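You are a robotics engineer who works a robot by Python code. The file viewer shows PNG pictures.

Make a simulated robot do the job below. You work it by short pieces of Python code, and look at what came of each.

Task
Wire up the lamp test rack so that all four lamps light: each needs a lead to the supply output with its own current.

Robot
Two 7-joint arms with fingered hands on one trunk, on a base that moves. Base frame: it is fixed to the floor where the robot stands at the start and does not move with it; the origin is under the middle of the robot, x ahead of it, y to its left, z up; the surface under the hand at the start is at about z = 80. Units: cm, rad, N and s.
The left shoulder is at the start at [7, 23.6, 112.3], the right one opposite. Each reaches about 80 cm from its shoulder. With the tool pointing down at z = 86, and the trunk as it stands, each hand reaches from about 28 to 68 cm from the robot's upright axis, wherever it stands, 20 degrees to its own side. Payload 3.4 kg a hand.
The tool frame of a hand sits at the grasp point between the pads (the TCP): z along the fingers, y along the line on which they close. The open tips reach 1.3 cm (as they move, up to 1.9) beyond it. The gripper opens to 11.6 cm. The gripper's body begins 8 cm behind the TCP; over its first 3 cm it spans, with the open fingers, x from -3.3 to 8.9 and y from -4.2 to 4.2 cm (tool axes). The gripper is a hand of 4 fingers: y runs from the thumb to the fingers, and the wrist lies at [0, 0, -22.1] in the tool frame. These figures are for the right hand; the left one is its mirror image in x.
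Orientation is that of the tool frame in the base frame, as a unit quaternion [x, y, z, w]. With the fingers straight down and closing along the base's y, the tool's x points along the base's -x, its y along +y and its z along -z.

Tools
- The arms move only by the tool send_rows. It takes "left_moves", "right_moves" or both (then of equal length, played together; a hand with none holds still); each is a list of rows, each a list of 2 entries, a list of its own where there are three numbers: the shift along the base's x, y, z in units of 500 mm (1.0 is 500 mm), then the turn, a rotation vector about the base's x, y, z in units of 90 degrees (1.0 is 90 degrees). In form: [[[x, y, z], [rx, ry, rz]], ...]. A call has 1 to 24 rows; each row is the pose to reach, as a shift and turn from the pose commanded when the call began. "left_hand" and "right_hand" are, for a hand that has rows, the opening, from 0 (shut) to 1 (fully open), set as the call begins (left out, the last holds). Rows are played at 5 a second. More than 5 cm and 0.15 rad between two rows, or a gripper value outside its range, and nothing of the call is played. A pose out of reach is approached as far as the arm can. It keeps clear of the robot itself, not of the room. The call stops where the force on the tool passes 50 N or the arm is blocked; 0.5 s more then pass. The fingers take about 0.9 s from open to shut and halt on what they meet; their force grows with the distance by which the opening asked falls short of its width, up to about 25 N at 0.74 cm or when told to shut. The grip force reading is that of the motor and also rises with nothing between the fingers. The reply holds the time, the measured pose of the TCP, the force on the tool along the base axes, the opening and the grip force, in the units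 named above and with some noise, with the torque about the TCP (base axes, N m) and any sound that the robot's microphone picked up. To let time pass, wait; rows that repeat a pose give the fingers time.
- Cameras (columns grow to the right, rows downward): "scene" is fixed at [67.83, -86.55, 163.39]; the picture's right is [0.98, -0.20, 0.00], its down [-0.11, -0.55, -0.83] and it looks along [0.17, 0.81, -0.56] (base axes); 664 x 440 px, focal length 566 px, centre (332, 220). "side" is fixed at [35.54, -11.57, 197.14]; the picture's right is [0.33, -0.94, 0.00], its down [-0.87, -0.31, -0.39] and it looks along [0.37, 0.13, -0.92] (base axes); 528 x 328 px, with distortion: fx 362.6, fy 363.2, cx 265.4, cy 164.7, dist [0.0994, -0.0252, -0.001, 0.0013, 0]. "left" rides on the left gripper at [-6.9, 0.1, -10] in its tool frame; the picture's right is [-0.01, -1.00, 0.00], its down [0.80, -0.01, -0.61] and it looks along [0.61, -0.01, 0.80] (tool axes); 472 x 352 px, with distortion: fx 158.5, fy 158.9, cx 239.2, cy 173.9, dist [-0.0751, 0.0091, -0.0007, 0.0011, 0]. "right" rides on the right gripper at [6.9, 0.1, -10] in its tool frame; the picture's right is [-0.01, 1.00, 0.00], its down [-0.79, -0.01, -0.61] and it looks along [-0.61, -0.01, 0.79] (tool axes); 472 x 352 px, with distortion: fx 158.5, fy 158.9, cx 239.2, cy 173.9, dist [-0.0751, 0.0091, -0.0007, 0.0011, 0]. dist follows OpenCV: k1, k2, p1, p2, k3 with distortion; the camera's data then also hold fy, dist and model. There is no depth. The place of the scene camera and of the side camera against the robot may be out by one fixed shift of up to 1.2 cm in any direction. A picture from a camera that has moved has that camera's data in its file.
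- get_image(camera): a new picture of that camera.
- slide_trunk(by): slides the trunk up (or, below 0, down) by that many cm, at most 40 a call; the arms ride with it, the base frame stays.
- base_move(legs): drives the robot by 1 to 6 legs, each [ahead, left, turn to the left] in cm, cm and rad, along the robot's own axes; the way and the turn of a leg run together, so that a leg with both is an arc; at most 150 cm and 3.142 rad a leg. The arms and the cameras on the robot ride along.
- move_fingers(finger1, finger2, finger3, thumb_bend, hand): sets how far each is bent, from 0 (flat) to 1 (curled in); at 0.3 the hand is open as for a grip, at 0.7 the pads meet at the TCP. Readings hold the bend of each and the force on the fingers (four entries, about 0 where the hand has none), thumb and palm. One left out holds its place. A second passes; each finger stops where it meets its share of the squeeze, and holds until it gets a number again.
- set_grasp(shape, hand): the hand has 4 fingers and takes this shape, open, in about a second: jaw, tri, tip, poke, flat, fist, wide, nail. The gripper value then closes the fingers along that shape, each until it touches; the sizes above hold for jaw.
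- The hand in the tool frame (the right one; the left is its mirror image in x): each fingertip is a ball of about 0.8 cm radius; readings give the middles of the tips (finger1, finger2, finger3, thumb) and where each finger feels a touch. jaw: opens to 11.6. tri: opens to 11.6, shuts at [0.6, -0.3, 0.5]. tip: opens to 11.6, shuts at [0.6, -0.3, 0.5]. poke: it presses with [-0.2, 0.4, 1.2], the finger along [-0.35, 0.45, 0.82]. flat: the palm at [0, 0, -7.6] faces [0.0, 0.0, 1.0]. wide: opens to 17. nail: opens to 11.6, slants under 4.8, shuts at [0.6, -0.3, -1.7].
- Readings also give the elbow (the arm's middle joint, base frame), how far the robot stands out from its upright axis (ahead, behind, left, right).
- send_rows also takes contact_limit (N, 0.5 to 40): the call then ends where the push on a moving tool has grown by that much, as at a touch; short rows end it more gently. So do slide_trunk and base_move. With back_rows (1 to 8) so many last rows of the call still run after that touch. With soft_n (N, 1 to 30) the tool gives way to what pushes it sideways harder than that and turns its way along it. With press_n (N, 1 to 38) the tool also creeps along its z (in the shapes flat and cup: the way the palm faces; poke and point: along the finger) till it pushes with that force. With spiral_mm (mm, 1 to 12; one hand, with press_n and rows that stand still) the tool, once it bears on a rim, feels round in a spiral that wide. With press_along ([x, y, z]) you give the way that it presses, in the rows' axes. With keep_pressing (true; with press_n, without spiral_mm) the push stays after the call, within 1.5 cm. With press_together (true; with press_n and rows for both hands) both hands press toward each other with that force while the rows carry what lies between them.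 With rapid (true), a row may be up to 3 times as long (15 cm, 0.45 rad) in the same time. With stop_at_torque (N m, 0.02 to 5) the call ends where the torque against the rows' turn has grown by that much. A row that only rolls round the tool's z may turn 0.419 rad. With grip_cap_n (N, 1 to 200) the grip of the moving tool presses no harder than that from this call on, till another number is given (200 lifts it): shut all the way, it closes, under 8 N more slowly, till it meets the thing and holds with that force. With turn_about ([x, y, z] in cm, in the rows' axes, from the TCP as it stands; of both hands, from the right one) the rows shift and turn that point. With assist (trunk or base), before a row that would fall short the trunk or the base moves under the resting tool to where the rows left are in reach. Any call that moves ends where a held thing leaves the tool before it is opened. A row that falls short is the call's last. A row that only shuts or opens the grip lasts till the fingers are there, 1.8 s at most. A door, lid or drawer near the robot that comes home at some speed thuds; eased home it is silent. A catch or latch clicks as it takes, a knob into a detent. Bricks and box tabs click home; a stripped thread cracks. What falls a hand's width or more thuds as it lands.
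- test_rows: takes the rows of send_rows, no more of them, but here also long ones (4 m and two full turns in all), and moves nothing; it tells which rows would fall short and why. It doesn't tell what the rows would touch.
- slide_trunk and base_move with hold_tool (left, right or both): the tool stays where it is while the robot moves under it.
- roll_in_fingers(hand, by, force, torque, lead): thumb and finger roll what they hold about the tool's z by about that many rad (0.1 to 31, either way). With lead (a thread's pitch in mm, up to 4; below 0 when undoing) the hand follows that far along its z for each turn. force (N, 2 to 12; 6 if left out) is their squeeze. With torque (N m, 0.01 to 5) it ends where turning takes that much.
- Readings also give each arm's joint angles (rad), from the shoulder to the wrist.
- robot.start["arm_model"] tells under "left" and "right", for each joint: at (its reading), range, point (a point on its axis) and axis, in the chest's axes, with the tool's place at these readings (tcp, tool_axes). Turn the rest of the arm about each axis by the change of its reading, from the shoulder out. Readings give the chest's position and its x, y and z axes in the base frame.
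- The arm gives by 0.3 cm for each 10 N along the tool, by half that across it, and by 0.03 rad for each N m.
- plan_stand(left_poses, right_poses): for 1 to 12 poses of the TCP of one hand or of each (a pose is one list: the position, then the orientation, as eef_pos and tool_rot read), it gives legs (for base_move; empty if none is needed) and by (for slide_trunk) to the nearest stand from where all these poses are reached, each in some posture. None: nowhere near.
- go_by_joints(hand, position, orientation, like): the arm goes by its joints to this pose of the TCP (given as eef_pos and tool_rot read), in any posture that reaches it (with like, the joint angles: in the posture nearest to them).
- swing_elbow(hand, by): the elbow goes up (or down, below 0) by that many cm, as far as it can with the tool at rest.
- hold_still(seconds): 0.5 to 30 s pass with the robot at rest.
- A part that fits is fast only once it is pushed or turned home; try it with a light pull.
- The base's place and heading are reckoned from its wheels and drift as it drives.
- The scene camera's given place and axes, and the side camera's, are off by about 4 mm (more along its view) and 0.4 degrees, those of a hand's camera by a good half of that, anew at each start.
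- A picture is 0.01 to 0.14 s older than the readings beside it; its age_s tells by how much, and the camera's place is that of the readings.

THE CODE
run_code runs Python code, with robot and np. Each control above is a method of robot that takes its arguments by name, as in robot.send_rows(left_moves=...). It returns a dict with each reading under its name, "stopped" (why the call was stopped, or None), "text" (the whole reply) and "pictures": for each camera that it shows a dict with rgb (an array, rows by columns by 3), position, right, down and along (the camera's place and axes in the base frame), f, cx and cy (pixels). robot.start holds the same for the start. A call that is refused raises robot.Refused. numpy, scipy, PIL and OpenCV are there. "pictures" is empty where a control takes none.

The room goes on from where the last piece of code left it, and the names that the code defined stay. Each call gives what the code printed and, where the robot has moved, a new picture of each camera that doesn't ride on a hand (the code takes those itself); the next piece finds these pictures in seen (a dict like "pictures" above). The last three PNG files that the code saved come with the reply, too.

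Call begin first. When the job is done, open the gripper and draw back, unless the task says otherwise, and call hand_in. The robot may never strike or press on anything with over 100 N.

Request:
begin()

```text
The code runs in /workdir/runs/start0.
time_s: 0.0
left_eef_pos: [38.61, 14.22, 119.54]
left_tool_rot: [-0.001, 1.0, 0.001, -0.001]
left_ft_force: [0.6, -0.7, -0.4]
left_torque: [-0.01, 0.04, 0.0]
left_grip_width: 11.59
left_finger_force: 0.1
left_shape: jaw
left_bend: [0.3, 0.3, 0.3, 0.3]
left_finger forces: [0.0, 0.0, 0.0, 0.0, 0.0, 0.0]
left_fingertips: [[-1.87, 6.59, 0.5], [1.9, 6.57, 0.48], [1.91, -6.59, 0.51], [-1.86, -6.56, 0.57]]
left_joint angles: [2.253, 0.641, -1.473, 1.618, -0.953, 2.011, -0.421]
left_elbow: [25.19, 37.68, 127.35]
right_eef_pos: [53.41, -19.96, 123.51]
right_tool_rot: [0.001, 1.0, 0.0, -0.001]
right_ft_force: [0.0, 0.0, -0.1]
right_torque: [0.01, -0.03, -0.02]
right_grip_width: 11.59
right_finger_force: 0.1
right_shape: jaw
right_bend: [0.3, 0.3, 0.3, 0.3]
right_finger forces: [0.0, 0.0, 0.0, 0.0, 0.0, 0.1]
right_fingertips: [[1.88, 6.61, 0.53], [-1.88, 6.57, 0.55], [-1.94, -6.61, 0.48], [1.92, -6.58, 0.5]]
right_joint angles: [2.388, 0.166, -2.26, 0.564, -0.733, 2.007, 1.871]
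right_elbow: [27.04, -25.79, 130.97]
trunk travel left (down, up): [-62.9, 31.1]
robot x, y, heading: [-0.12, -0.2, 0.002]
stands out: [57.9, 26.3, 44.4, 33.2]
chest position: [0.29, 0.09, 112.22]
chest axes: [[1.0, 0.0, -0.0028], [0.0, 1.0, -0.0002], [0.0028, 0.0002, 1.0]]
at 0 s; pictures: scene, side
```

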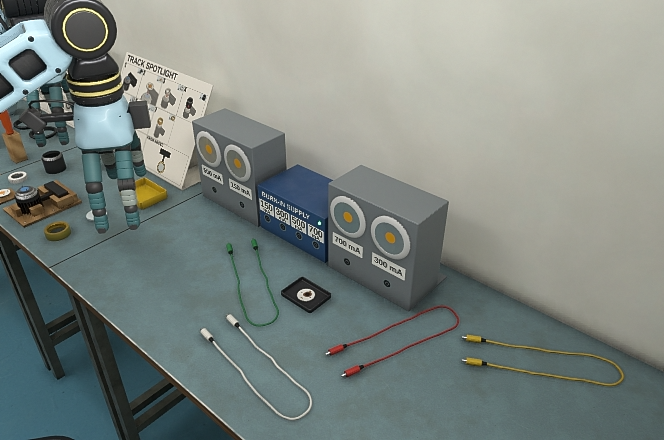

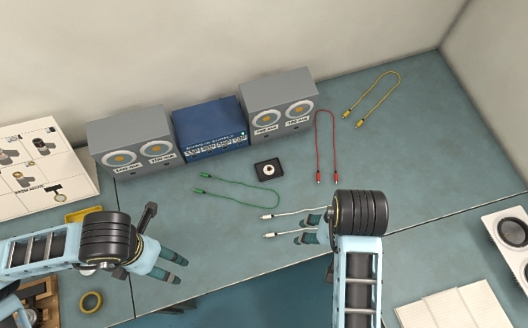

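```python
import numpy as np, cv2, json
from PIL import Image
print(robot.start.keys())
print(json.dumps(robot.start['arm_model'], default=lambda o: o.tolist()))
def save(pic, name, s=2, crop=None):
    im = pic['rgb']
    if crop: im = im[crop[1]:crop[3], crop[0]:crop[2]]
    im = cv2.resize(im, None, fx=s, fy=s, interpolation=cv2.INTER_CUBIC)
    Image.fromarray(im).save(name)
P={}
for c in ['scene','side','left','right']:
    r=robot.get_image(camera=c)
    P[c]=r['pictures'][c]
    print(c,{k:v for k,v in P[c].items() if k!='rgb'})
save(P['scene'],'scene.png',4,(180,90,480,330))
save(P['left'],'left.png',2)
save(P['right'],'right.png',2)
```

```text
dict_keys(['stopped', 'text', 'time_s', 'left_eef_pos', 'left_tool_rot', 'left_ft_force', 'left_torque', 'left_grip_width', 'left_finger_force', 'left_shape', 'left_bend', 'left_finger forces', 'left_fingertips', 'left_joint angles', 'left_elbow', 'right_eef_pos', 'right_tool_rot', 'right_ft_force', 'right_torque', 'right_grip_width', 'right_finger_force', 'right_shape', 'right_bend', 'right_finger forces', 'right_fingertips', 'right_joint angles', 'right_elbow', 'trunk travel left (down, up)', 'robot x, y, heading', 'stands out', 'chest position', 'chest axes', 'pictures', 'arm_model'])
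{"left": {"at": [2.25252, 0.64106, -1.47288, 1.61862, -0.95225, 2.0101, -0.42132], "range": [[-1.15192, 2.96706], [-0.40143, 2.56563], [-2.56563, 2.56563], [0.03491, 2.51327], [-2.86234, 2.86234], [-2.00713, 2.00713], [-3.00197, 3.00197]], "point": [[6.68, 16.9, 0.03], [6.68, 23.59, 0.03], [11.77, 28.5, 4.19], [24.81, 37.66, 15.19], [30.22, 31.25, 20.85], [37.85, 14.21, 29.67], [37.87, 14.21, 24.17]], "axis": [[0.0, -1.0, -0.0002], [-0.6323, -0.0001, 0.7747], [-0.6209, -0.598, -0.5068], [0.6746, -0.0782, -0.7341], [-0.3693, 0.8253, -0.4273], [0.912, 0.4103, 0.0043], [-0.0048, 0.0001, 1.0]], "slides": [false, false, false, false, false, false, false], "tcp": [37.95, 14.21, 7.53], "tool_axes": [[-1.0, -0.0015, -0.0048], [-0.0015, 1.0, -0.0001], [0.0048, -0.0001, -1.0]]}, "right": {"at": [2.38778, 0.16563, -2.25933, 0.56409, -0.73217, 2.00765, 1.87064], "range": [[-1.15192, 2.96706], [-0.40143, 2.56563], [-2.56563, 2.56563], [0.03491, 2.51327], [-2.86234, 2.86234], [-2.00713, 2.00713], [-3.00197, 3.00197]], "point": [[6.68, -16.94, 0.03], [6.68, -23.63, 0.02], [12.2, -24.98, 5.94], [26.67, -25.96, 18.77], [34.75, -25.46, 24.85], [52.57, -19.93, 33.67], [52.6, -19.93, 28.17]], "axis": [[0.0, -1.0, -0.0002], [0.7311, 0.0001, -0.6823], [0.673, -0.1651, 0.721], [-0.493, 0.6266, 0.6036], [0.8635, 0.2677, 0.4274], [-0.2956, 0.9553, -0.0011], [0.0048, 0.0004, -1.0]], "slides": [false, false, false, false, false, false, false], "tcp": [52.68, -19.93, 11.53], "tool_axes": [[-1.0, -0.0002, -0.0048], [-0.0002, 1.0, 0.0004], [0.0048, 0.0004, -1.0]]}}
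scene {'position': array([ 67.83, -86.55, 163.39]), 'right': array([ 0.9793, -0.2022,  0.    ]), 'down': array([-0.114 , -0.5519, -0.8261]), 'along': array([ 0.1671,  0.809 , -0.5635]), 'f': 565.5, 'cx': 332.0, 'cy': 220.0, 'age_s': 0.085}
side {'position': array([ 35.54, -11.57, 197.14]), 'right': array([ 0.3326, -0.9431,  0.    ]), 'down': array([-0.8679, -0.3061, -0.3912]), 'along': array([ 0.3689,  0.1301, -0.9203]), 'f': 362.6, 'cx': 265.4, 'cy': 164.7, 'fy': 363.2, 'dist': array([ 0.0994, -0.0252, -0.001 ,  0.0013,  0.    ]), 'model': 'radial', 'age_s': 0.12}
left {'position': array([ 45.57,  14.23, 129.61]), 'right': array([ 1.070e-02, -9.999e-01,  1.000e-04]), 'down': array([-0.7939, -0.0084,  0.6081]), 'along': array([-0.608 , -0.0066, -0.7939]), 'f': 158.5, 'cx': 239.2, 'cy': 173.9, 'fy': 158.9, 'dist': array([-0.0751,  0.0091, -0.0007,  0.0011,  0.    ]), 'model': 'radial', 'age_s': 0.03}
right {'position': array([ 46.37, -19.77, 133.28]), 'right': array([ 0.0085,  1.    , -0.0012]), 'down': array([ 0.7959, -0.006 ,  0.6054]), 'along': array([ 0.6053, -0.0061, -0.7959]), 'f': 158.5, 'cx': 239.2, 'cy': 173.9, 'fy': 158.9, 'dist': array([-0.0751,  0.0091, -0.0007,  0.0011,  0.    ]), 'model': 'radial', 'age_s': 0.056}
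at 0 s; pictures: scene.png, left.png, right.png
```

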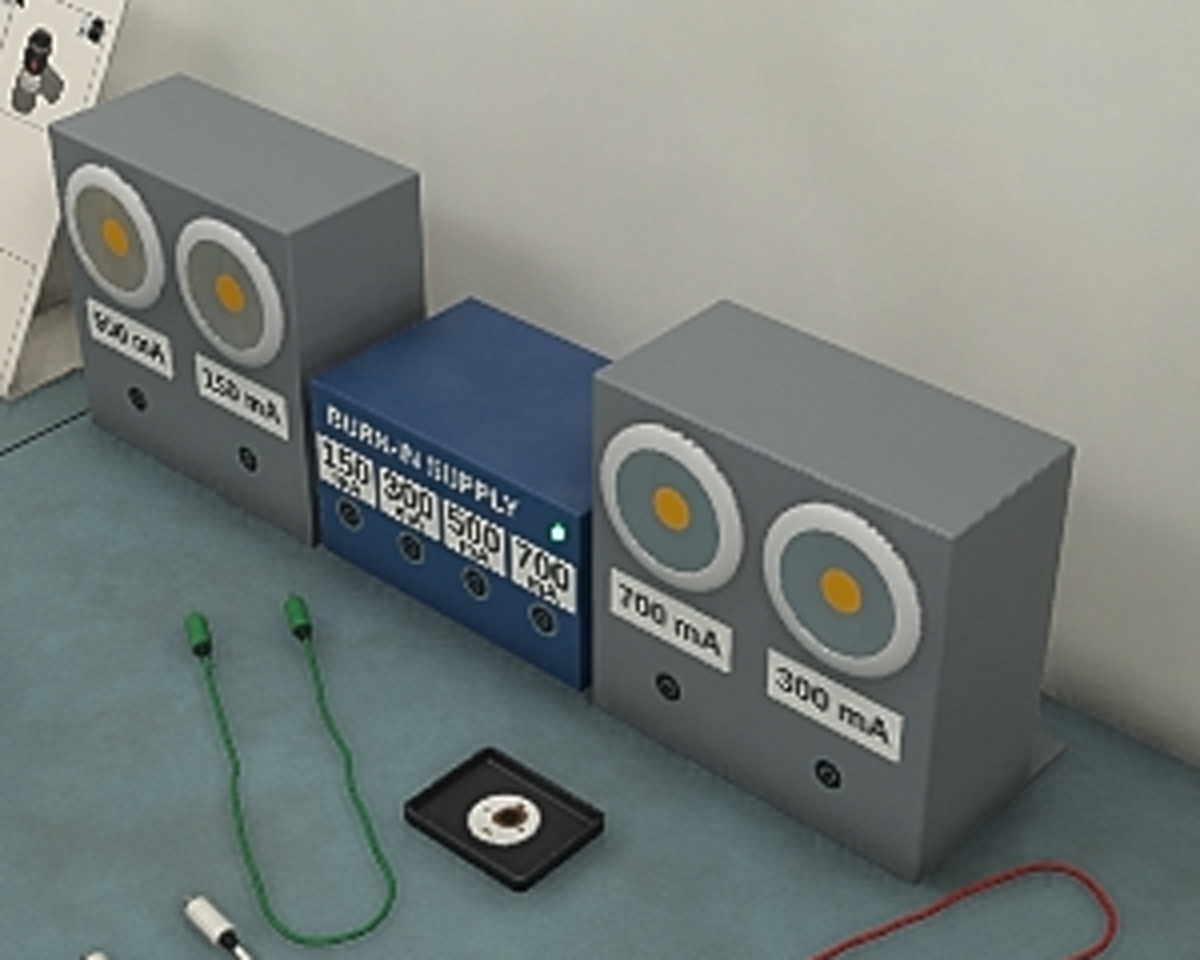

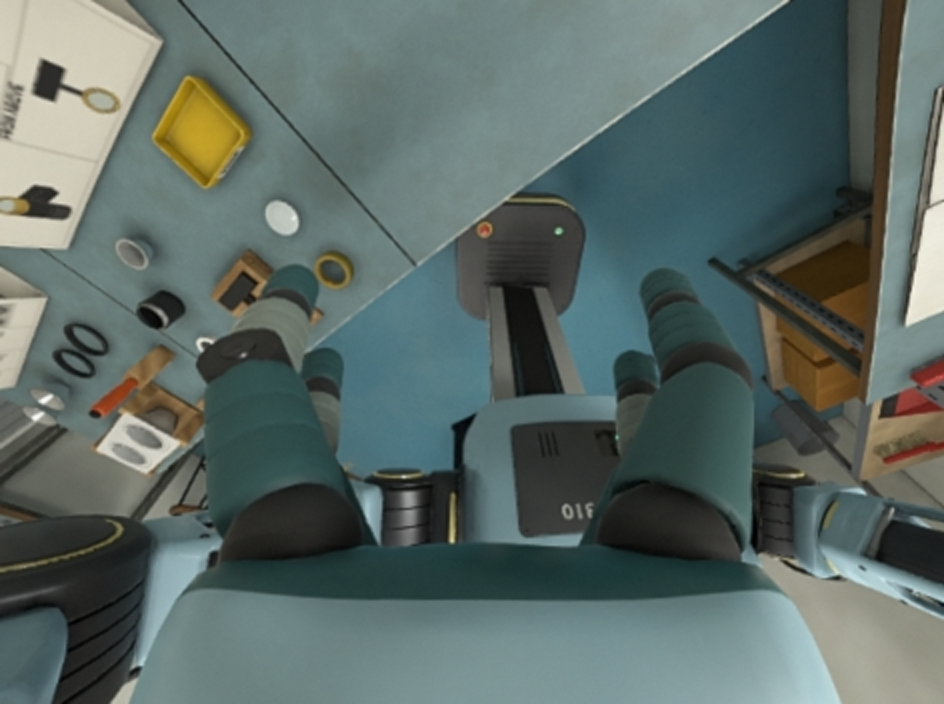

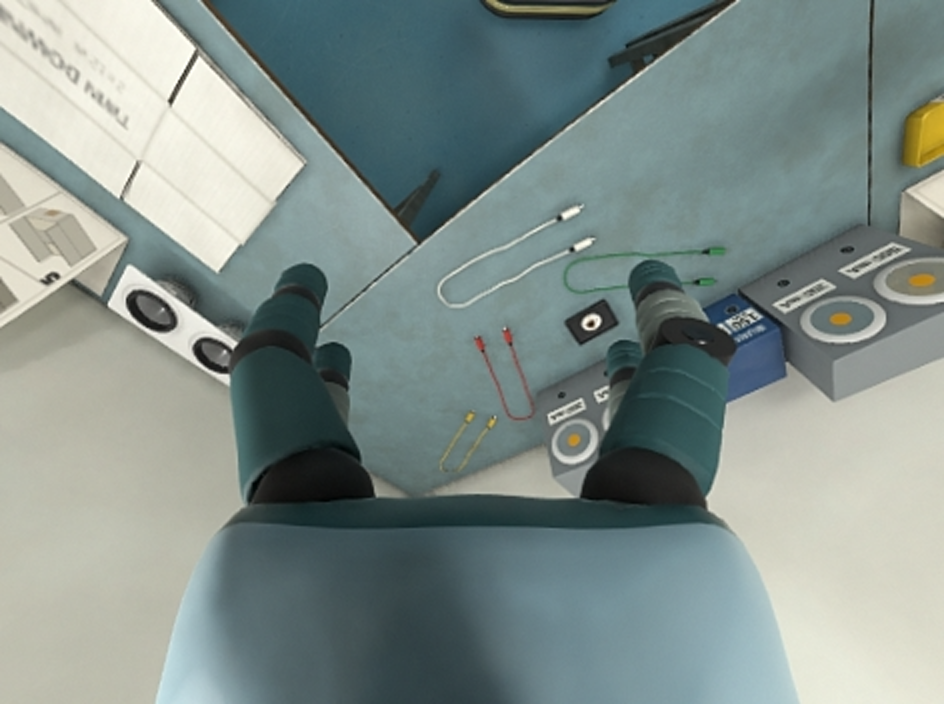

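```python
from scipy.spatial.transform import Rotation as Rot
def Kd(p):
    K=np.array([[p['f'],0,p['cx']],[0,p.get('fy',p['f']),p['cy']],[0,0,1.]])
    d=np.array(p.get('dist',np.zeros(5)),float)
    return K,d
def Rc(p): return np.array([p['right'],p['down'],p['along']],float)
def ray(p,uv):
    K,d=Kd(p)
    n=cv2.undistortPointsIter(np.array([[uv]],float),K,d,None,None,(3,100,1e-9))[0,0]
    v=Rc(p).T@np.array([n[0],n[1],1.]); return np.array(p['position'],float), v/np.linalg.norm(v)
def onz(p,uv,z):
    o,v=ray(p,uv); return o+v*(z-o[2])/v[2]
def proj(p,X):
    K,d=Kd(p); X=np.atleast_2d(np.array(X,float))
    c=(X-np.array(p['position']))@Rc(p).T
    return cv2.projectPoints(c,np.zeros(3),np.zeros(3),K,d)[0][:,0]
def tri(obs):
    A=np.zeros((3,3));b=np.zeros(3)
    for p,uv in obs:
        o,v=ray(p,uv); M=np.eye(3)-np.outer(v,v); A+=M;b+=M@o
    X=np.linalg.solve(A,b)
    return X,[np.round(proj(p,X)[0]-np.array(uv),1) for p,uv in obs]
def zoom(pic,name,crop,s=4,grid=20,marks=None):
    x0,y0,x1,y1=[int(c) for c in crop]
    H,W=pic['rgb'].shape[:2]
    x0=max(0,x0);y0=max(0,y0);x1=min(W,x1);y1=min(H,y1)
    im=cv2.resize(pic['rgb'][y0:y1,x0:x1],None,fx=s,fy=s,interpolation=cv2.INTER_CUBIC).copy()
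    if grid:
        for x in range((x0//grid+1)*grid,x1,grid):
            X=int((x-x0+.5)*s); cv2.line(im,(X,0),(X,8),(255,255,0),1); cv2.putText(im,str(x),(X-12,20),0,0.4,(255,255,0),1)
        for y in range((y0//grid+1)*grid,y1,grid):
            Y=int((y-y0+.5)*s); cv2.line(im,(0,Y),(8,Y),(255,255,0),1); cv2.putText(im,str(y),(10,Y+4),0,0.4,(255,255,0),1)
    if marks is not None:
        for m in marks:
            cv2.drawMarker(im,(int((m[0]-x0+.5)*s),int((m[1]-y0+.5)*s)),(255,0,255),cv2.MARKER_CROSS,9,1)
    if name: Image.fromarray(im).save(name)
    return im
np.set_printoptions(precision=2,suppress=True,linewidth=160)
P0=dict(P)
zoom(P['side'],'side.png',(70,50,420,260),3)
zoom(P['scene'],'scene.png',(180,220,500,440),4)
zoom(P['scene'],'scene2.png',(420,290,664,420),4)
```

```text
at 0 s; pictures: side.png, scene.png, scene2.png
```

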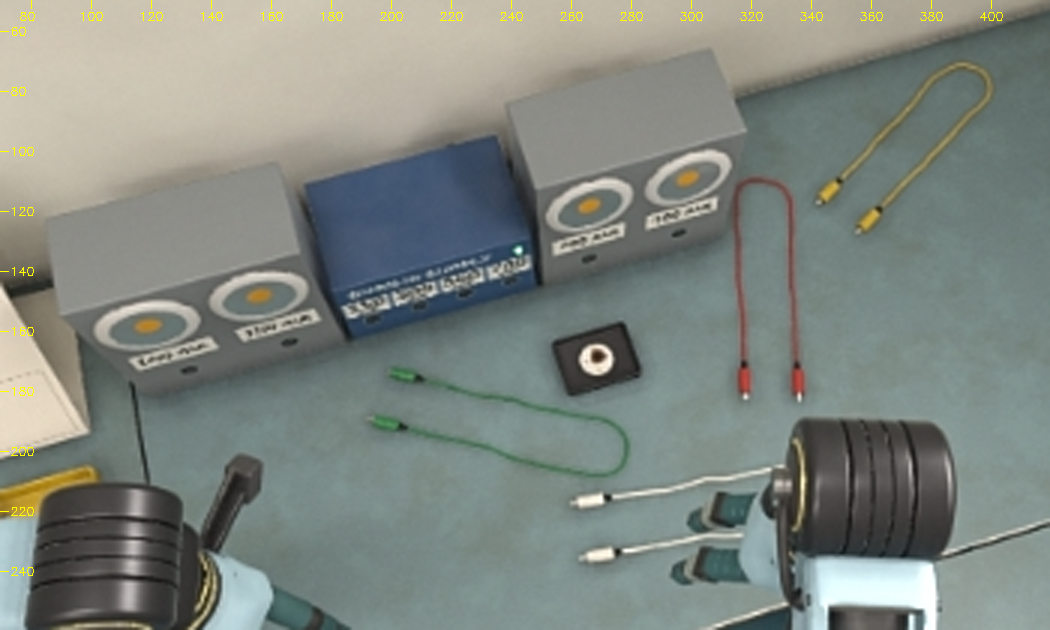

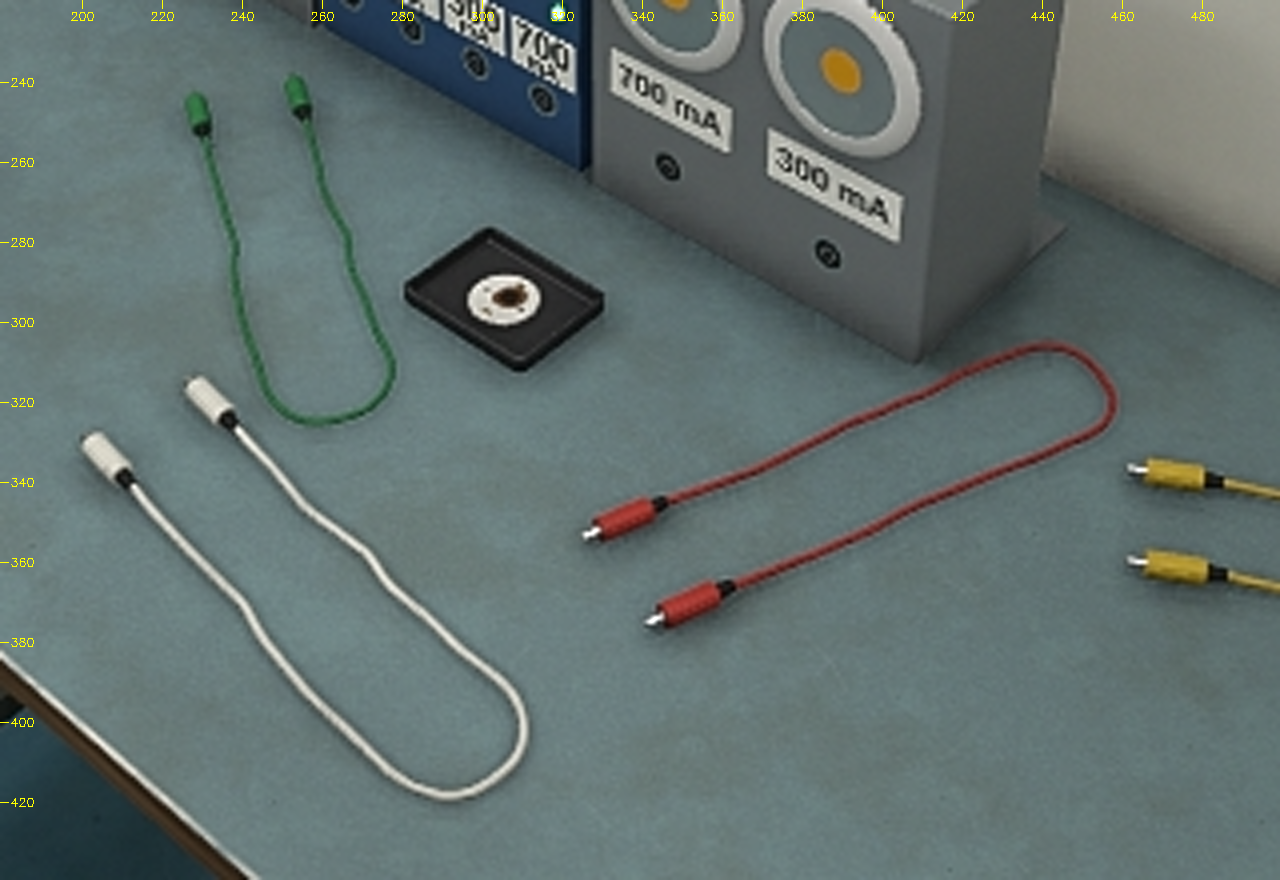

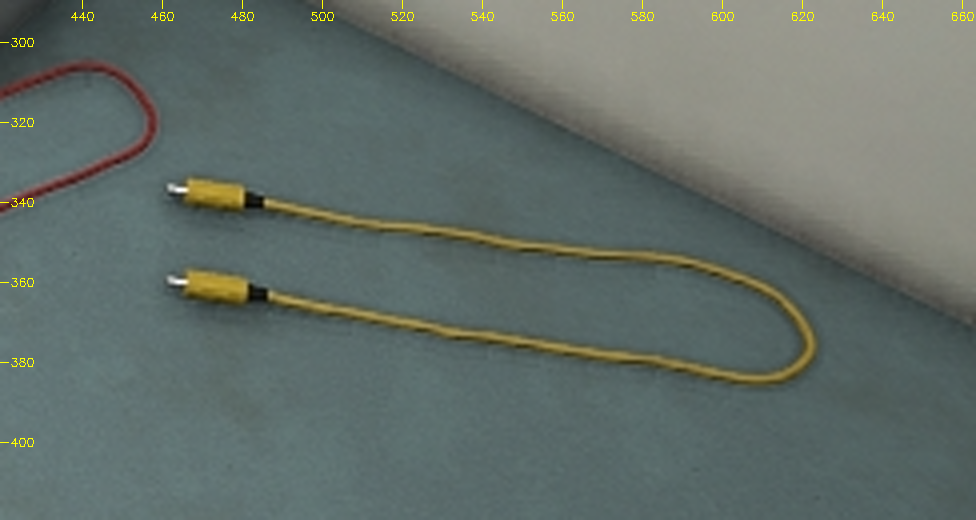

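```python
def S1(x,y): return (180+x/4-.5,90+y/4-.5)
def S2(x,y): return (180+x/4-.5,220+y/4-.5)
def S3(x,y): return (420+x/4-.5,290+y/4-.5)
def D(x,y): return (70+x/3-.5,50+y/3-.5)
pts={'L500':(S1(138,399),D(190,370)),'L150':(S1(248,459),D(290,342)),
'S150':(S1(349,514),D(373,318)),'S300':(S1(411,548),D(420,305)),'S500':(S1(475,583),D(465,292)),'S700':(S1(543,620),D(510,279)),
'L700':(S1(668,687),D(589,259)),'L300':(S1(827,774),D(679,233)),
'topL':(S1(290,234),D(301,255)),'topR':(S1(950,540),D(746,131)),'topRb':(S1(1076,446),D(711,48)),'led':(S1(558,532),D(518,250)),
'tray':(S2(505,298),D(596,359)),
'g1':(S2(197,110),D(386,423)),'g2':(S2(297,93),D(402,374)),
'w1':(S2(103,455),D(600,555)),'w2':(S2(207,398),D(592,500)),
'r1':(S2(625,517),D(744,380)),'r2':(S2(690,603),D(797,380)),
'y1':(S3(216,193),D(829,190)),'y2':(S3(217,286),D(869,219))}
W={}
for k,(a,b) in pts.items():
    W[k],e=tri([(P0['scene'],a),(P0['side'],b)]); print(k,W[k],e)
for uv in [(0,224),(85,307),(242,439)]: print('edge',onz(P0['scene'],uv,80))
for uv in [(131,321),(250,276),(390,236),(527,191),(440,48),(320,83)]: print('edge side',onz(P0['side'],uv,80))
for uv in [(418,243),(730,2),(210,3),(325,328)]: print('edge r',onz(P0['right'],(uv[0]/2,uv[1]/2),80))
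for uv in [(415,265),(785,2),(300,355),(865,400),(910,2)]: print('edge l',onz(P0['left'],(uv[0]/2,uv[1]/2),80))
```

```text
L500 [63.04 43.76 86.6 ] [array([-0.7,  0.4]), array([ 0.1, -0.7])]
L150 [69.58 35.16 86.51] [array([-0.6,  0.4]), array([ 0. , -0.6])]
S150 [75.19 27.76 86.52] [array([-0.4,  0.3]), array([ 0. , -0.3])]
S300 [78.41 23.48 86.49] [array([-0.4,  0.2]), array([ 0. , -0.3])]
S500 [81.62 19.36 86.38] [array([-0.3,  0.2]), array([ 0. , -0.3])]
S700 [84.88 15.18 86.27] [array([-0.3,  0.2]), array([ 0. , -0.2])]
L700 [90.33  7.57 86.39] [array([-0.7,  0.5]), array([ 0.1, -0.6])]
L300 [96.86 -1.14 86.42] [array([-0.5,  0.3]), array([ 0.1, -0.3])]
topL [ 73.05  30.8  103.94] [array([-1.4,  0.9]), array([ 0.1, -1.4])]
topR [100.54  -5.62 103.76] [array([-0.2,  0.2]), array([ 0. , -0.2])]
topRb [109.13   0.72 103.83] [array([-0.4,  0.3]), array([ 0.1, -0.4])]
led [85.54 14.03 92.97] [array([-0.6,  0.4]), array([ 0.1, -0.5])]
tray [80.49  3.26 82.44] [array([-0.8,  0.5]), array([ 0.1, -0.6])]
g1 [65.35 22.54 83.03] [array([-0.8,  0.4]), array([ 0.1, -0.6])]
g2 [71.3  23.21 82.9 ] [array([-0.7,  0.4]), array([ 0. , -0.6])]
w1 [59.38 -4.53 82.93] [array([-0.7,  0.4]), array([ 0. , -0.5])]
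w2 [64.6  -1.82 83.14] [array([-0.6,  0.4]), array([ 0. , -0.5])]
r1 [ 83.53 -13.34  82.6 ] [array([-0.8,  0.5]), array([ 0.1, -0.5])]
r2 [ 85.44 -18.95  82.55] [array([-0.4,  0.3]), array([ 0. , -0.3])]
y1 [110.32 -16.07  82.79] [array([-0.2,  0.2]), array([ 0. , -0.2])]
y2 [108.01 -21.54  82.76] [array([-0.2,  0.2]), array([ 0. , -0.2])]
edge [ 7.98 48.76 80.  ]
edge [34.24 11.55 80.  ]
edge [ 64.72 -27.32  80.  ]
edge side [23.06 25.44 80.  ]
edge side [45.8 -2.9 80. ]
edge side [ 72.4  -40.77  80.  ]
edge side [102.04 -78.65  80.  ]
edge side [152.09 -43.08  80.  ]
edge side [121.63  -3.47  80.  ]
edge r [ 64.45 -30.29  80.  ]
edge r [33.54 11.33 80.  ]
edge r [ 32.76 -53.35  80.  ]
edge r [ 81.57 -51.68  80.  ]
edge l [24.67 24.5  80.  ]
edge l [ 58.34 -21.15  80.  ]
edge l [ 5.3  50.56 80.  ]
edge l [ -8.38 -85.64  80.  ]
edge l [ 58.91 -36.06  80.  ]
at 0 s; pictures: none, as the robot has not moved
```

```python
Z=[[0,0,0],[0,0,0]]
def pic(c): return robot.get_image(camera=c)['pictures'][c]
ims=[];ims2=[]
for sh in ['tri','tip','nail']:
    r=robot.set_grasp(shape=sh,hand='right')
    print(sh,'open',r['right_fingertips'],r['right_grip_width'])
    for g in [0.3,0.13]:
        r=robot.send_rows(right_moves=[Z]*5,right_hand=g)
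        print(sh,g,r['right_fingertips'],r['right_grip_width'],r['right_bend'],list(r['pictures'].keys()))
    ims.append(pic('right')['rgb']); ims2.append(zoom(pic('scene'),None,(50,90,190,260),3,0))
print(r['text'])
Image.fromarray(np.hstack(ims)).save('a.png');Image.fromarray(np.hstack(ims2)).save('b.png')
```

```text
tri open [[1.88, 6.61, 0.53], [-1.88, 6.57, 0.55], [-1.94, -6.61, 0.48], [1.92, -6.58, 0.5]] 11.59
tri 0.3 [[1.88, 2.46, 0.47], [-1.98, 2.49, 0.5], [-1.86, -2.5, 0.51], [1.92, -2.62, 0.48]] 3.51 [0.58, 0.58, 0.58, 0.57] []
tri 0.13 [[1.91, 1.48, 0.44], [-1.9, 1.52, 0.58], [-1.9, -1.45, 0.48], [1.9, -1.52, 0.55]] 1.44 [0.65, 0.65, 0.65, 0.65] []
tip open [[1.92, 6.41, 0.45], [-1.81, 6.4, 0.51], [-1.89, -6.35, 0.46], [1.93, -6.51, 0.46]] 11.49
tip 0.3 [[1.94, 2.46, 0.54], [-1.87, 2.53, 0.51], [-1.86, -2.51, 0.46], [1.93, -2.51, 0.35]] 3.43 [0.58, 0.58, 0.58, 0.58] []
tip 0.13 [[1.91, 1.64, 0.45], [-1.87, 1.52, 0.59], [-1.89, -1.48, 0.48], [1.87, -1.46, 0.4]] 1.46 [0.65, 0.65, 0.65, 0.65] []
nail open [[1.92, 6.38, 0.61], [-1.93, 6.39, 0.59], [-1.94, -6.36, 0.56], [1.91, -6.54, 0.49]] 11.61
nail 0.3 [[1.94, 2.49, -1.81], [-1.96, 2.53, -1.66], [-1.9, -2.52, -1.64], [1.96, -2.43, -1.75]] 3.55 [0.62, 0.62, 0.62, 0.48] []
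nail 0.13 [[1.92, 1.54, -1.72], [-1.9, 1.46, -1.68], [-1.85, -1.48, -1.71], [1.89, -1.6, -1.73]] 1.5 [0.71, 0.71, 0.71, 0.48] []
time_s: 16.6
left_eef_pos: [38.58, 14.3, 119.52]
left_tool_rot: [-0.001, 1.0, 0.001, -0.001]
left_ft_force: [-0.4, -0.4, 0.0]
left_mean force: [0.06, 0.08, -0.04]
left_torque: [-0.02, 0.02, 0.0]
left_grip_width: 11.59
left_finger_force: 0.2
left_shape: jaw
left_bend: [0.3, 0.3, 0.3, 0.3]
left_finger forces: [0.0, 0.0, 0.0, 0.1, 0.0, 0.0]
left_fingertips: [[-1.87, 6.59, 0.5], [1.9, 6.57, 0.48], [1.91, -6.59, 0.51], [-1.86, -6.56, 0.57]]
left_joint angles: [2.253, 0.642, -1.473, 1.62, -0.951, 2.011, -0.421]
left_elbow: [25.19, 37.68, 127.35]
right_eef_pos: [53.22, -19.91, 123.41]
right_tool_rot: [0.001, 1.0, 0.0, -0.001]
right_ft_force: [0.7, 0.1, 0.2]
right_mean force: [0.0, -0.01, -0.07]
right_torque: [0.03, -0.01, 0.0]
right_grip_width: 1.5
right_finger_force: 0.0
right_shape: nail
right_bend: [0.71, 0.71, 0.71, 0.48]
right_finger forces: [0.0, 0.0, 0.0, 0.0, 0.0, 0.1]
right_fingertips: [[1.92, 1.54, -1.72], [-1.9, 1.46, -1.68], [-1.85, -1.48, -1.71], [1.89, -1.6, -1.73]]
right_joint angles: [2.395, 0.175, -2.258, 0.585, -0.731, 2.004, 1.878]
right_elbow: [27.14, -26.13, 130.86]
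right joints allow a turn about the tool's z of: [1.222, -4.887]
trunk travel left (down, up): [-62.9, 31.1]
robot x, y, heading: [-0.12, -0.2, 0.002]
stands out: [57.8, 26.3, 44.4, 33.5]
chest position: [0.29, 0.09, 112.22]
chest axes: [[1.0, 0.0, -0.0028], [0.0, 1.0, -0.0002], [0.0028, 0.0002, 1.0]]
at 17 s; pictures: scene, side, a.png, b.png
```

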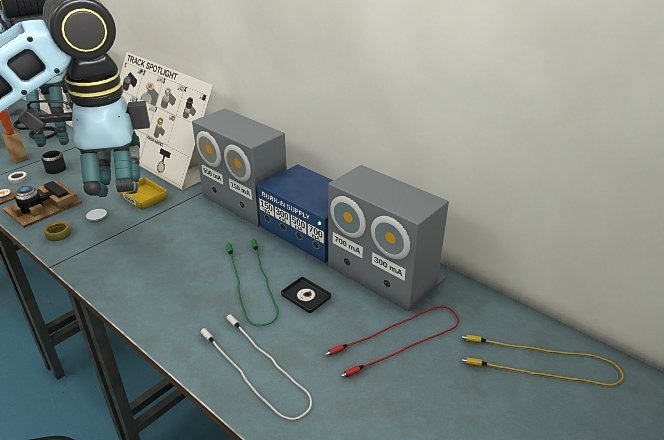

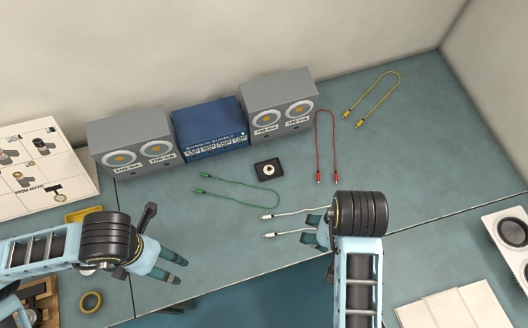

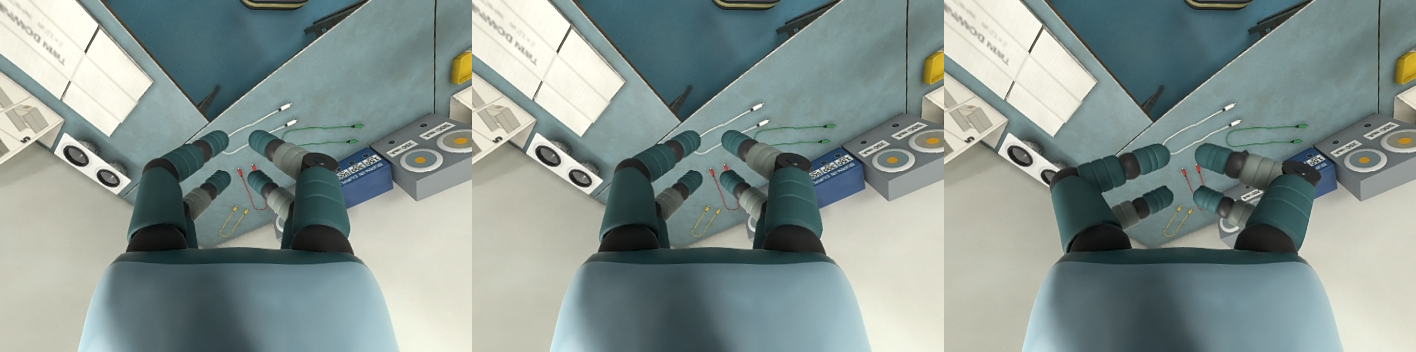

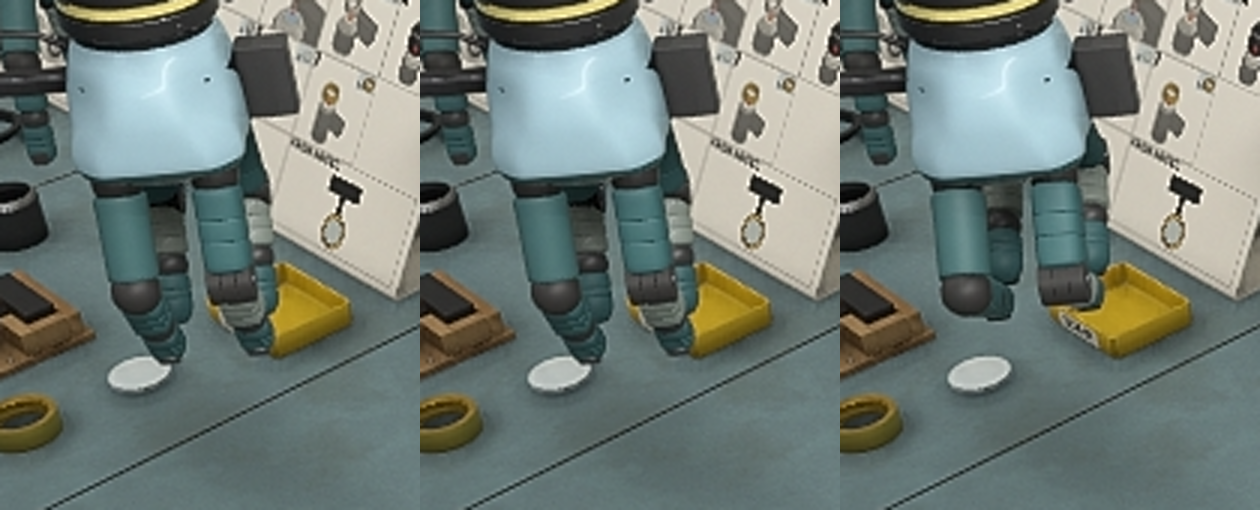

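```python
def ony(p,uv,y):
    o,v=ray(p,uv); return o+v*(y-o[1])/v[1]
ps=pic('scene')
for nm,(x,y) in {'box tr':(288,36),'box br':(299,113),'box bl':(245,118),'box tl':(232,40),'body br':(246,160),'body bl':(75,172),'body l':(66,90),'wrist r':(215,10),'wrist l':(65,15)}.items():
    uv=(50+x/3,90+y/3)
    print(nm,[ony(ps,uv,yy)-np.array([53.3,-19.9,123.45]) for yy in (-22,-19.9)])
ims=[];ims2=[]
r=robot.send_rows(right_moves=[Z]*4,right_hand=0.35); print(r['right_fingertips'])
for kw in [dict(finger2=0.55,finger3=0.55),dict(finger2=0.66,finger3=0.66),dict(finger1=0.0,thumb_bend=0.0)]:
    r=robot.move_fingers(hand='right',**kw)
    print(kw,r['right_fingertips'],r['right_grip_width'],r['right_bend'])
    ims.append(pic('right')['rgb']); ims2.append(zoom(pic('scene'),None,(50,90,190,260),3,0))
Image.fromarray(np.hstack(ims)).save('a.png');Image.fromarray(np.hstack(ims2)).save('b.png')
```

```text
box tr [array([ 5.98, -2.1 , 14.46]), array([ 5.7 ,  0.  , 13.63])]
box br [array([ 5.83, -2.1 , 11.25]), array([ 5.54,  0.  , 10.32])]
box bl [array([ 3.77, -2.1 , 11.23]), array([ 3.42,  0.  , 10.29])]
box tl [array([ 3.91, -2.1 , 14.47]), array([ 3.57,  0.  , 13.64])]
body br [array([ 3.46, -2.1 ,  9.43]), array([3.1 , 0.  , 8.44])]
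body bl [array([-2.96, -2.1 ,  9.56]), array([-3.53,  0.  ,  8.57])]
body l [array([-2.45, -2.1 , 12.98]), array([-3.01,  0.  , 12.11])]
wrist r [array([ 3.54, -2.1 , 15.7 ]), array([ 3.18,  0.  , 14.91])]
wrist l [array([-1.77, -2.1 , 15.93]), array([-2.3 ,  0.  , 15.15])]
[[1.85, 2.58, -1.43], [-1.91, 2.63, -1.46], [-1.93, -2.59, -1.5], [1.87, -2.66, -1.49]]
{'finger2': 0.55, 'finger3': 0.55} [[1.85, 2.58, -1.43], [-1.85, 1.66, -0.23], [-1.9, -1.73, -0.24], [1.87, -2.66, -1.49]] 3.81 [0.6, 0.66, 0.66, 0.48]
{'finger2': 0.66, 'finger3': 0.66} [[1.85, 2.58, -1.43], [-1.93, 1.25, 0.38], [-1.84, -1.28, 0.37], [1.87, -2.66, -1.49]] 3.81 [0.6, 0.67, 0.67, 0.48]
{'finger1': 0.0, 'thumb_bend': 0.0} [[1.95, 4.04, -0.33], [-1.92, 1.36, 0.44], [-1.96, -1.37, 0.45], [1.88, -6.44, -0.01]] 9.02 [0.48, 0.66, 0.66, 0.39]
at 22 s; pictures: scene, side, a.png, b.png
```

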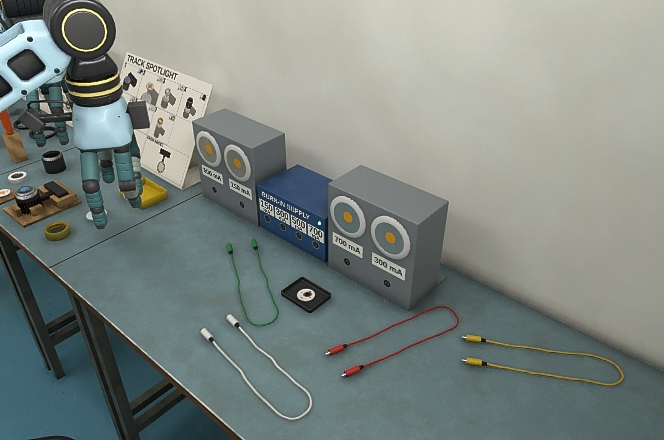

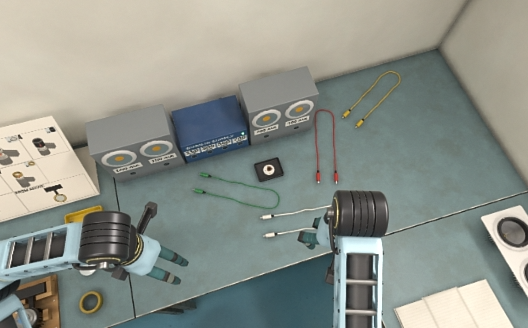

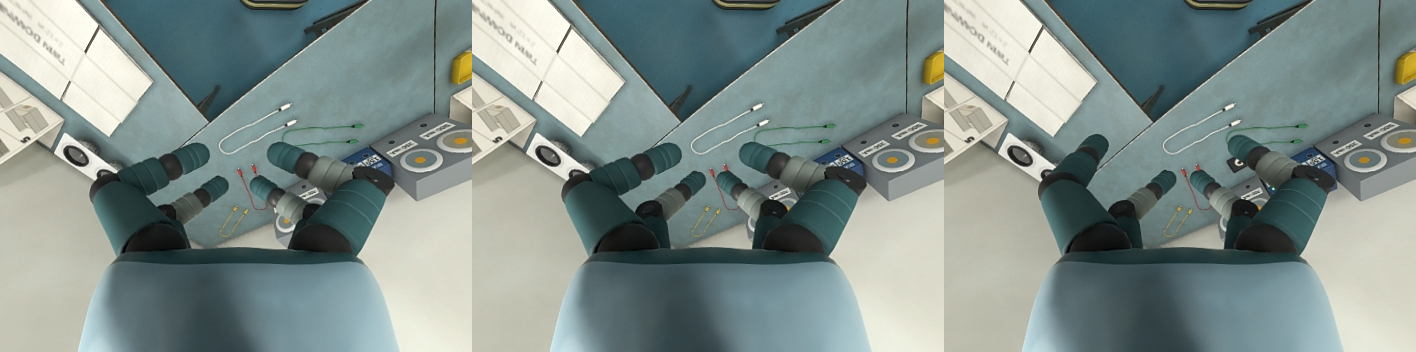

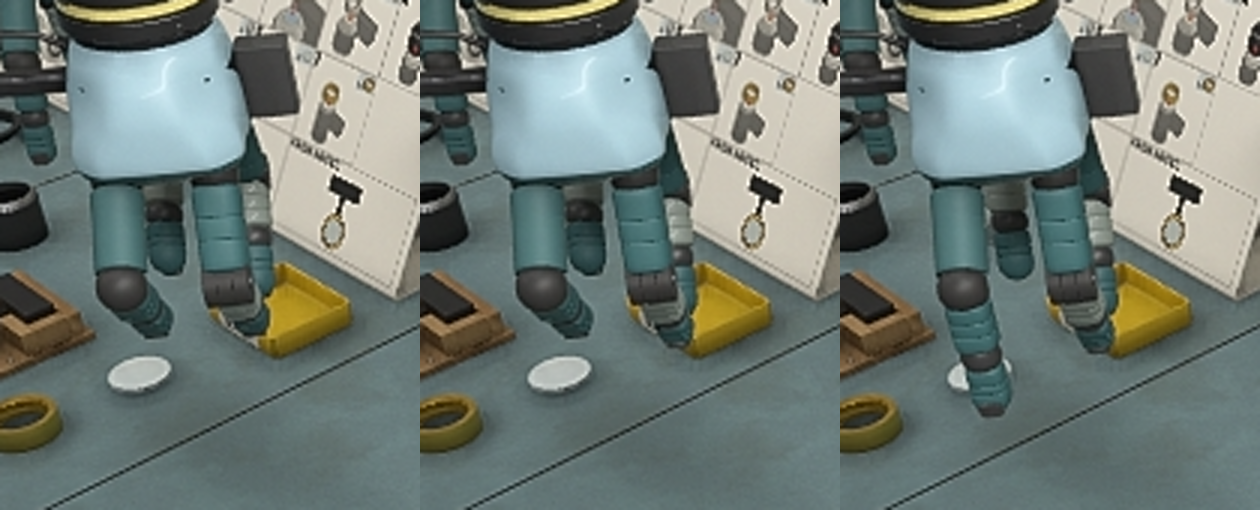

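```python
r=robot.hold_still(seconds=1.5); print(r['right_fingertips'],r['right_bend'],r['time_s'])
r=robot.hold_still(seconds=1.5); print(r['right_fingertips'],r['right_bend'],r['time_s'])
r=robot.set_grasp(shape='jaw',hand='right'); print(r['right_fingertips'],r['right_bend'])
r=robot.send_rows(right_moves=[Z]*4,right_hand=0.3); print(r['right_fingertips'],r['right_bend'])
ims=[];ims2=[]
for kw in [dict(finger1=0.0,thumb_bend=0.0),dict(finger2=0.65,finger3=0.65),dict(finger1=1.0),dict(thumb_bend=1.0)]:
    r=robot.move_fingers(hand='right',**kw)
    print(kw,r['right_fingertips'],r['right_grip_width'],r['right_bend'],r['time_s'])
    r=robot.hold_still(seconds=1.5); print('   ',r['right_fingertips'],r['right_bend'],r['right_finger forces'],r['time_s'])
    ims.append(pic('right')['rgb']); ims2.append(zoom(pic('scene'),None,(50,90,190,260),3,0))
Image.fromarray(np.hstack(ims)).save('a.png');Image.fromarray(np.hstack(ims2)).save('b.png')
```

```text
[[1.93, 6.32, 0.0], [-1.92, 1.36, 0.44], [-1.96, -1.37, 0.45], [1.86, -9.16, -1.08]] [0.32, 0.66, 0.66, 0.03] 23.3
[[1.88, 8.66, -0.63], [-1.92, 1.36, 0.44], [-1.96, -1.37, 0.45], [1.86, -9.16, -1.08]] [0.08, 0.66, 0.66, 0.03] 24.8
[[1.9, 6.72, 0.48], [-1.81, 6.43, 0.53], [-1.9, -6.38, 0.57], [1.93, -6.71, 0.39]] [0.29, 0.31, 0.31, 0.3]
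[[1.92, 2.49, 0.4], [-1.93, 2.52, 0.56], [-1.85, -2.62, 0.53], [1.9, -2.6, 0.58]] [0.58, 0.58, 0.58, 0.58]
{'finger1': 0.0, 'thumb_bend': 0.0} [[1.87, 7.44, -0.09], [-1.93, 2.52, 0.56], [-1.85, -2.62, 0.53], [1.94, -9.08, -1.12]] 15.1 [0.22, 0.58, 0.58, 0.01] 29.3
    [[1.99, 9.05, -1.18], [-1.93, 2.52, 0.56], [-1.85, -2.62, 0.53], [1.9, -9.18, -1.13]] [0.0, 0.58, 0.58, 0.0] [0.1, 0.0, 0.0, 0.0, 0.0, 0.1] 30.8
{'finger2': 0.65, 'finger3': 0.65} [[1.99, 9.05, -1.18], [-1.9, 1.57, 0.49], [-1.91, -1.56, 0.54], [1.9, -9.18, -1.13]] 16.9 [0.0, 0.65, 0.65, 0.0] 31.6
    [[1.99, 9.05, -1.18], [-1.9, 1.57, 0.49], [-1.91, -1.56, 0.54], [1.9, -9.18, -1.13]] [0.0, 0.65, 0.65, 0.0] [0.1, 0.1, 0.0, 0.0, 0.0, 0.0] 33.1
{'finger1': 1.0} [[1.87, 3.9, 1.21], [-1.9, 1.57, 0.49], [-1.91, -1.56, 0.54], [1.9, -9.18, -1.13]] 11.81 [0.47, 0.65, 0.65, 0.0] 34.6
    [[1.83, -0.99, -0.31], [-1.9, 1.57, 0.49], [-1.91, -1.56, 0.54], [1.9, -9.18, -1.13]] [0.8, 0.65, 0.65, 0.0] [0.0, 0.0, 0.0, 0.0, 0.1, 0.1] 36.1
{'thumb_bend': 1.0} [[1.89, -1.29, -1.81], [-1.9, 1.57, 0.49], [-1.91, -1.56, 0.54], [1.95, -1.4, 0.62]] 0.83 [0.86, 0.65, 0.65, 0.67] 37.6
    [[1.92, -0.63, -3.08], [-1.9, 1.57, 0.49], [-1.91, -1.56, 0.54], [1.89, 0.4, -0.66]] [0.87, 0.65, 0.65, 0.92] [0.0, 0.0, 0.0, 0.0, 0.0, 0.0] 39.1
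at 39 s; pictures: scene, side, a.png, b.png
```

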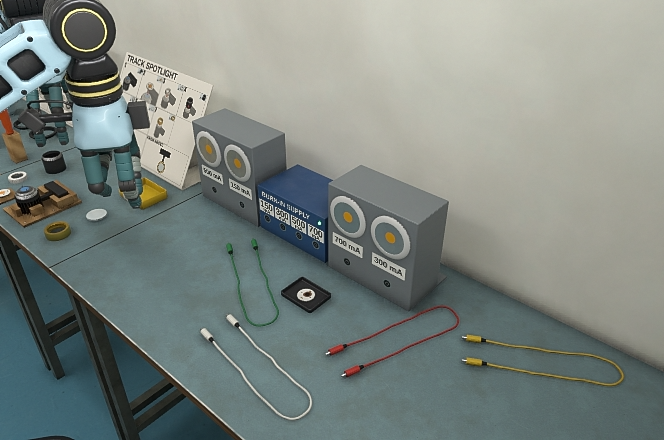

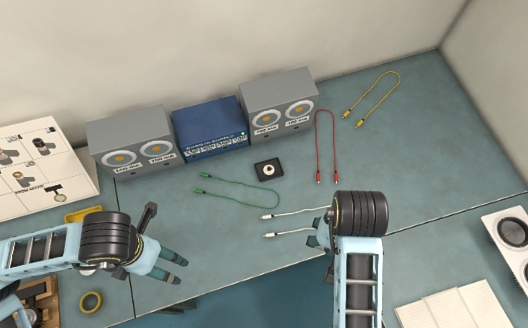

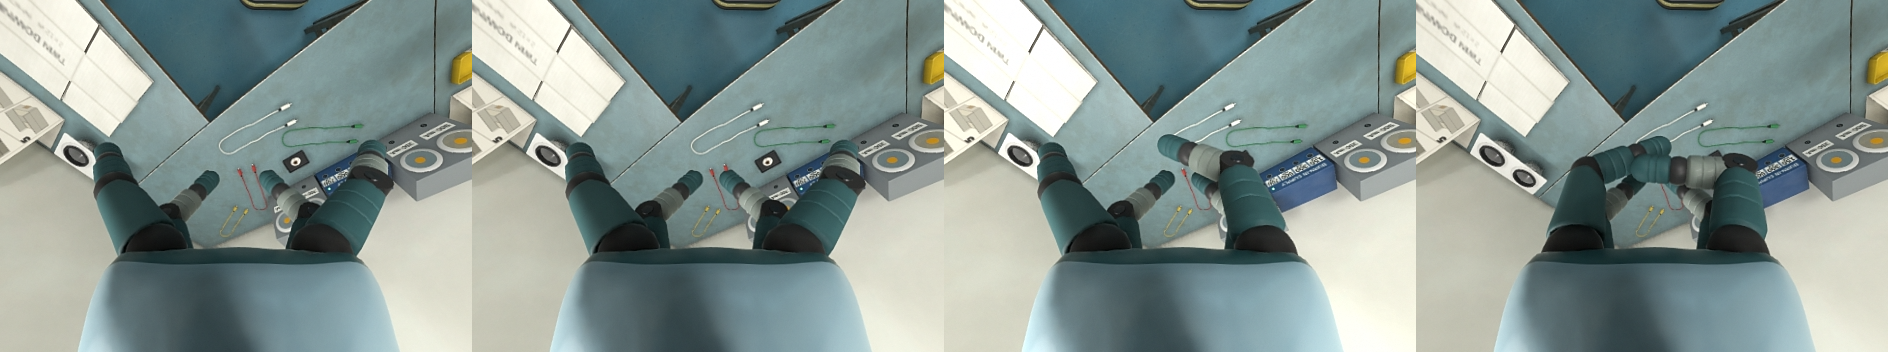

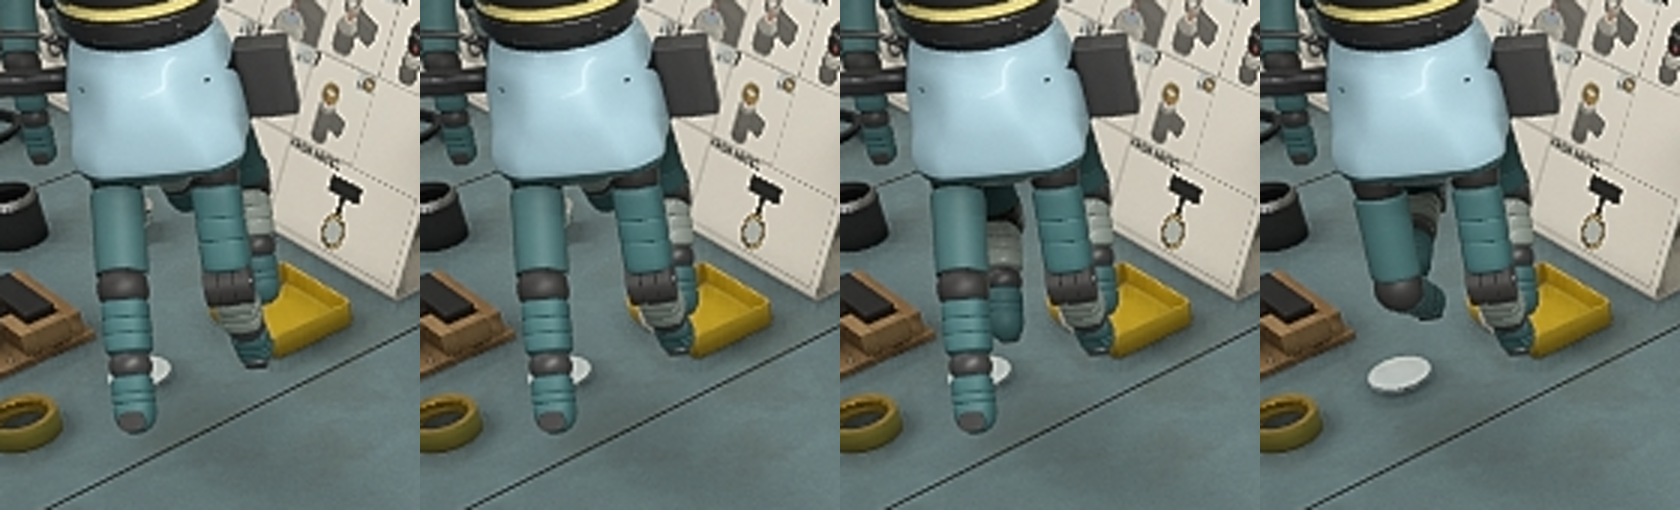

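```python
r=robot.move_fingers(hand='right',thumb_bend=0.3); r=robot.hold_still(seconds=1)
r=robot.set_grasp(shape='jaw',hand='right'); r=robot.hold_still(seconds=1); print(r['right_fingertips'])
H0=np.radians(37.0)
def toB(p):
    p=np.array(p,float); c,s=np.cos(H0),np.sin(H0); return np.array([c*p[0]+s*p[1],-s*p[0]+c*p[1],p[2]])
def toW(p):
    p=np.array(p,float); c,s=np.cos(H0),np.sin(H0); return np.array([c*p[0]-s*p[1],s*p[0]+c*p[1],p[2]])
for k in W: print(k,toB(W[k]))
def onx(p,uv,x):
    o,v=ray(p,uv); return o+v*(x-o[0])/v[0]
pl=P0['left']
for nm,uv in {'chest bottom':(540,396),'chest bl':(470,410),'col top':(535,394),'col bottom':(520,288)}.items():
    print(nm,[onx(pl,(uv[0]/2,uv[1]/2),x) for x in (-10,0,8,12)])
for nm,uv in {'base front':(530,195),'base l':(458,240),'base r':(584,235),'col':(520,288)}.items():
    print(nm,[onz(pl,(uv[0]/2,uv[1]/2),z) for z in (15,25,35)])
print('leg',[toB(onz(P0['right'],(437/2,172/2),z)) for z in (0,)], toB(onz(P0['right'],(612/2,62/2),0)))
zoom(P0['left'],'a.png',(200,60,472,290),4); zoom(P0['right'],'b.png',(130,0,400,150),4)
```

```text
[[1.87, 6.51, 0.5], [-1.89, 6.57, 0.51], [-1.9, -6.6, 0.5], [1.98, -6.61, 0.5]]
L500 [76.68 -2.99 86.6 ]
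L150 [ 76.73 -13.8   86.51]
S150 [ 76.76 -23.08  86.52]
S300 [ 76.75 -28.44  86.49]
S500 [ 76.83 -33.66  86.38]
S700 [ 76.93 -38.95  86.27]
L700 [ 76.7  -48.32  86.39]
L300 [ 76.67 -59.2   86.42]
topL [ 76.88 -19.36 103.94]
topR [ 76.92 -65.   103.76]
topRb [ 87.58 -65.1  103.83]
led [ 76.76 -40.28  92.97]
tray [ 66.24 -45.84  82.44]
g1 [ 65.76 -21.33  83.03]
g2 [ 70.91 -24.37  82.9 ]
w1 [ 44.69 -39.36  82.93]
w2 [ 50.5  -40.33  83.14]
r1 [ 58.68 -60.92  82.6 ]
r2 [ 56.83 -66.55  82.55]
y1 [ 78.44 -79.23  82.79]
y2 [ 73.3  -82.21  82.76]
chest bottom [array([-10.  ,  -1.29,  76.  ]), array([ 0.  ,  1.51, 85.65]), array([ 8.  ,  3.74, 93.37]), array([12.  ,  4.86, 97.23])]
chest bl [array([-10.  ,  15.57,  80.56]), array([ 0.  , 15.33, 89.39]), array([ 8.  , 15.13, 96.45]), array([12.  , 15.04, 99.98])]
col top [array([-10.  ,  -0.16,  75.34]), array([ 0.  ,  2.43, 85.1 ]), array([ 8.  ,  4.5 , 92.92]), array([12.  ,  5.54, 96.82])]
col bottom [array([-10.  ,  -2.39,  19.05]), array([ 0.  ,  0.6 , 38.95]), array([ 8.  ,  2.99, 54.86]), array([12.  ,  4.19, 62.82])]
base front [array([22.73, -3.41, 15.  ]), array([24.72, -1.87, 25.  ]), array([26.72, -0.33, 35.  ])]
base l [array([ 7.01, 21.24, 15.  ]), array([10.37, 20.63, 25.  ]), array([13.74, 20.02, 35.  ])]
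base r [array([  9.6 , -24.45,  15.  ]), array([ 12.74, -21.08,  25.  ]), array([ 15.88, -17.7 ,  35.  ])]
col [array([-12.04,  -3.  ,  15.  ]), array([-7.01, -1.5 , 25.  ]), array([-1.98,  0.01, 35.  ])]
leg [array([ 29.82, -67.29,   0.  ])] [38.98  0.48  0.  ]
at 43 s; pictures: scene, side, a.png, b.png
```

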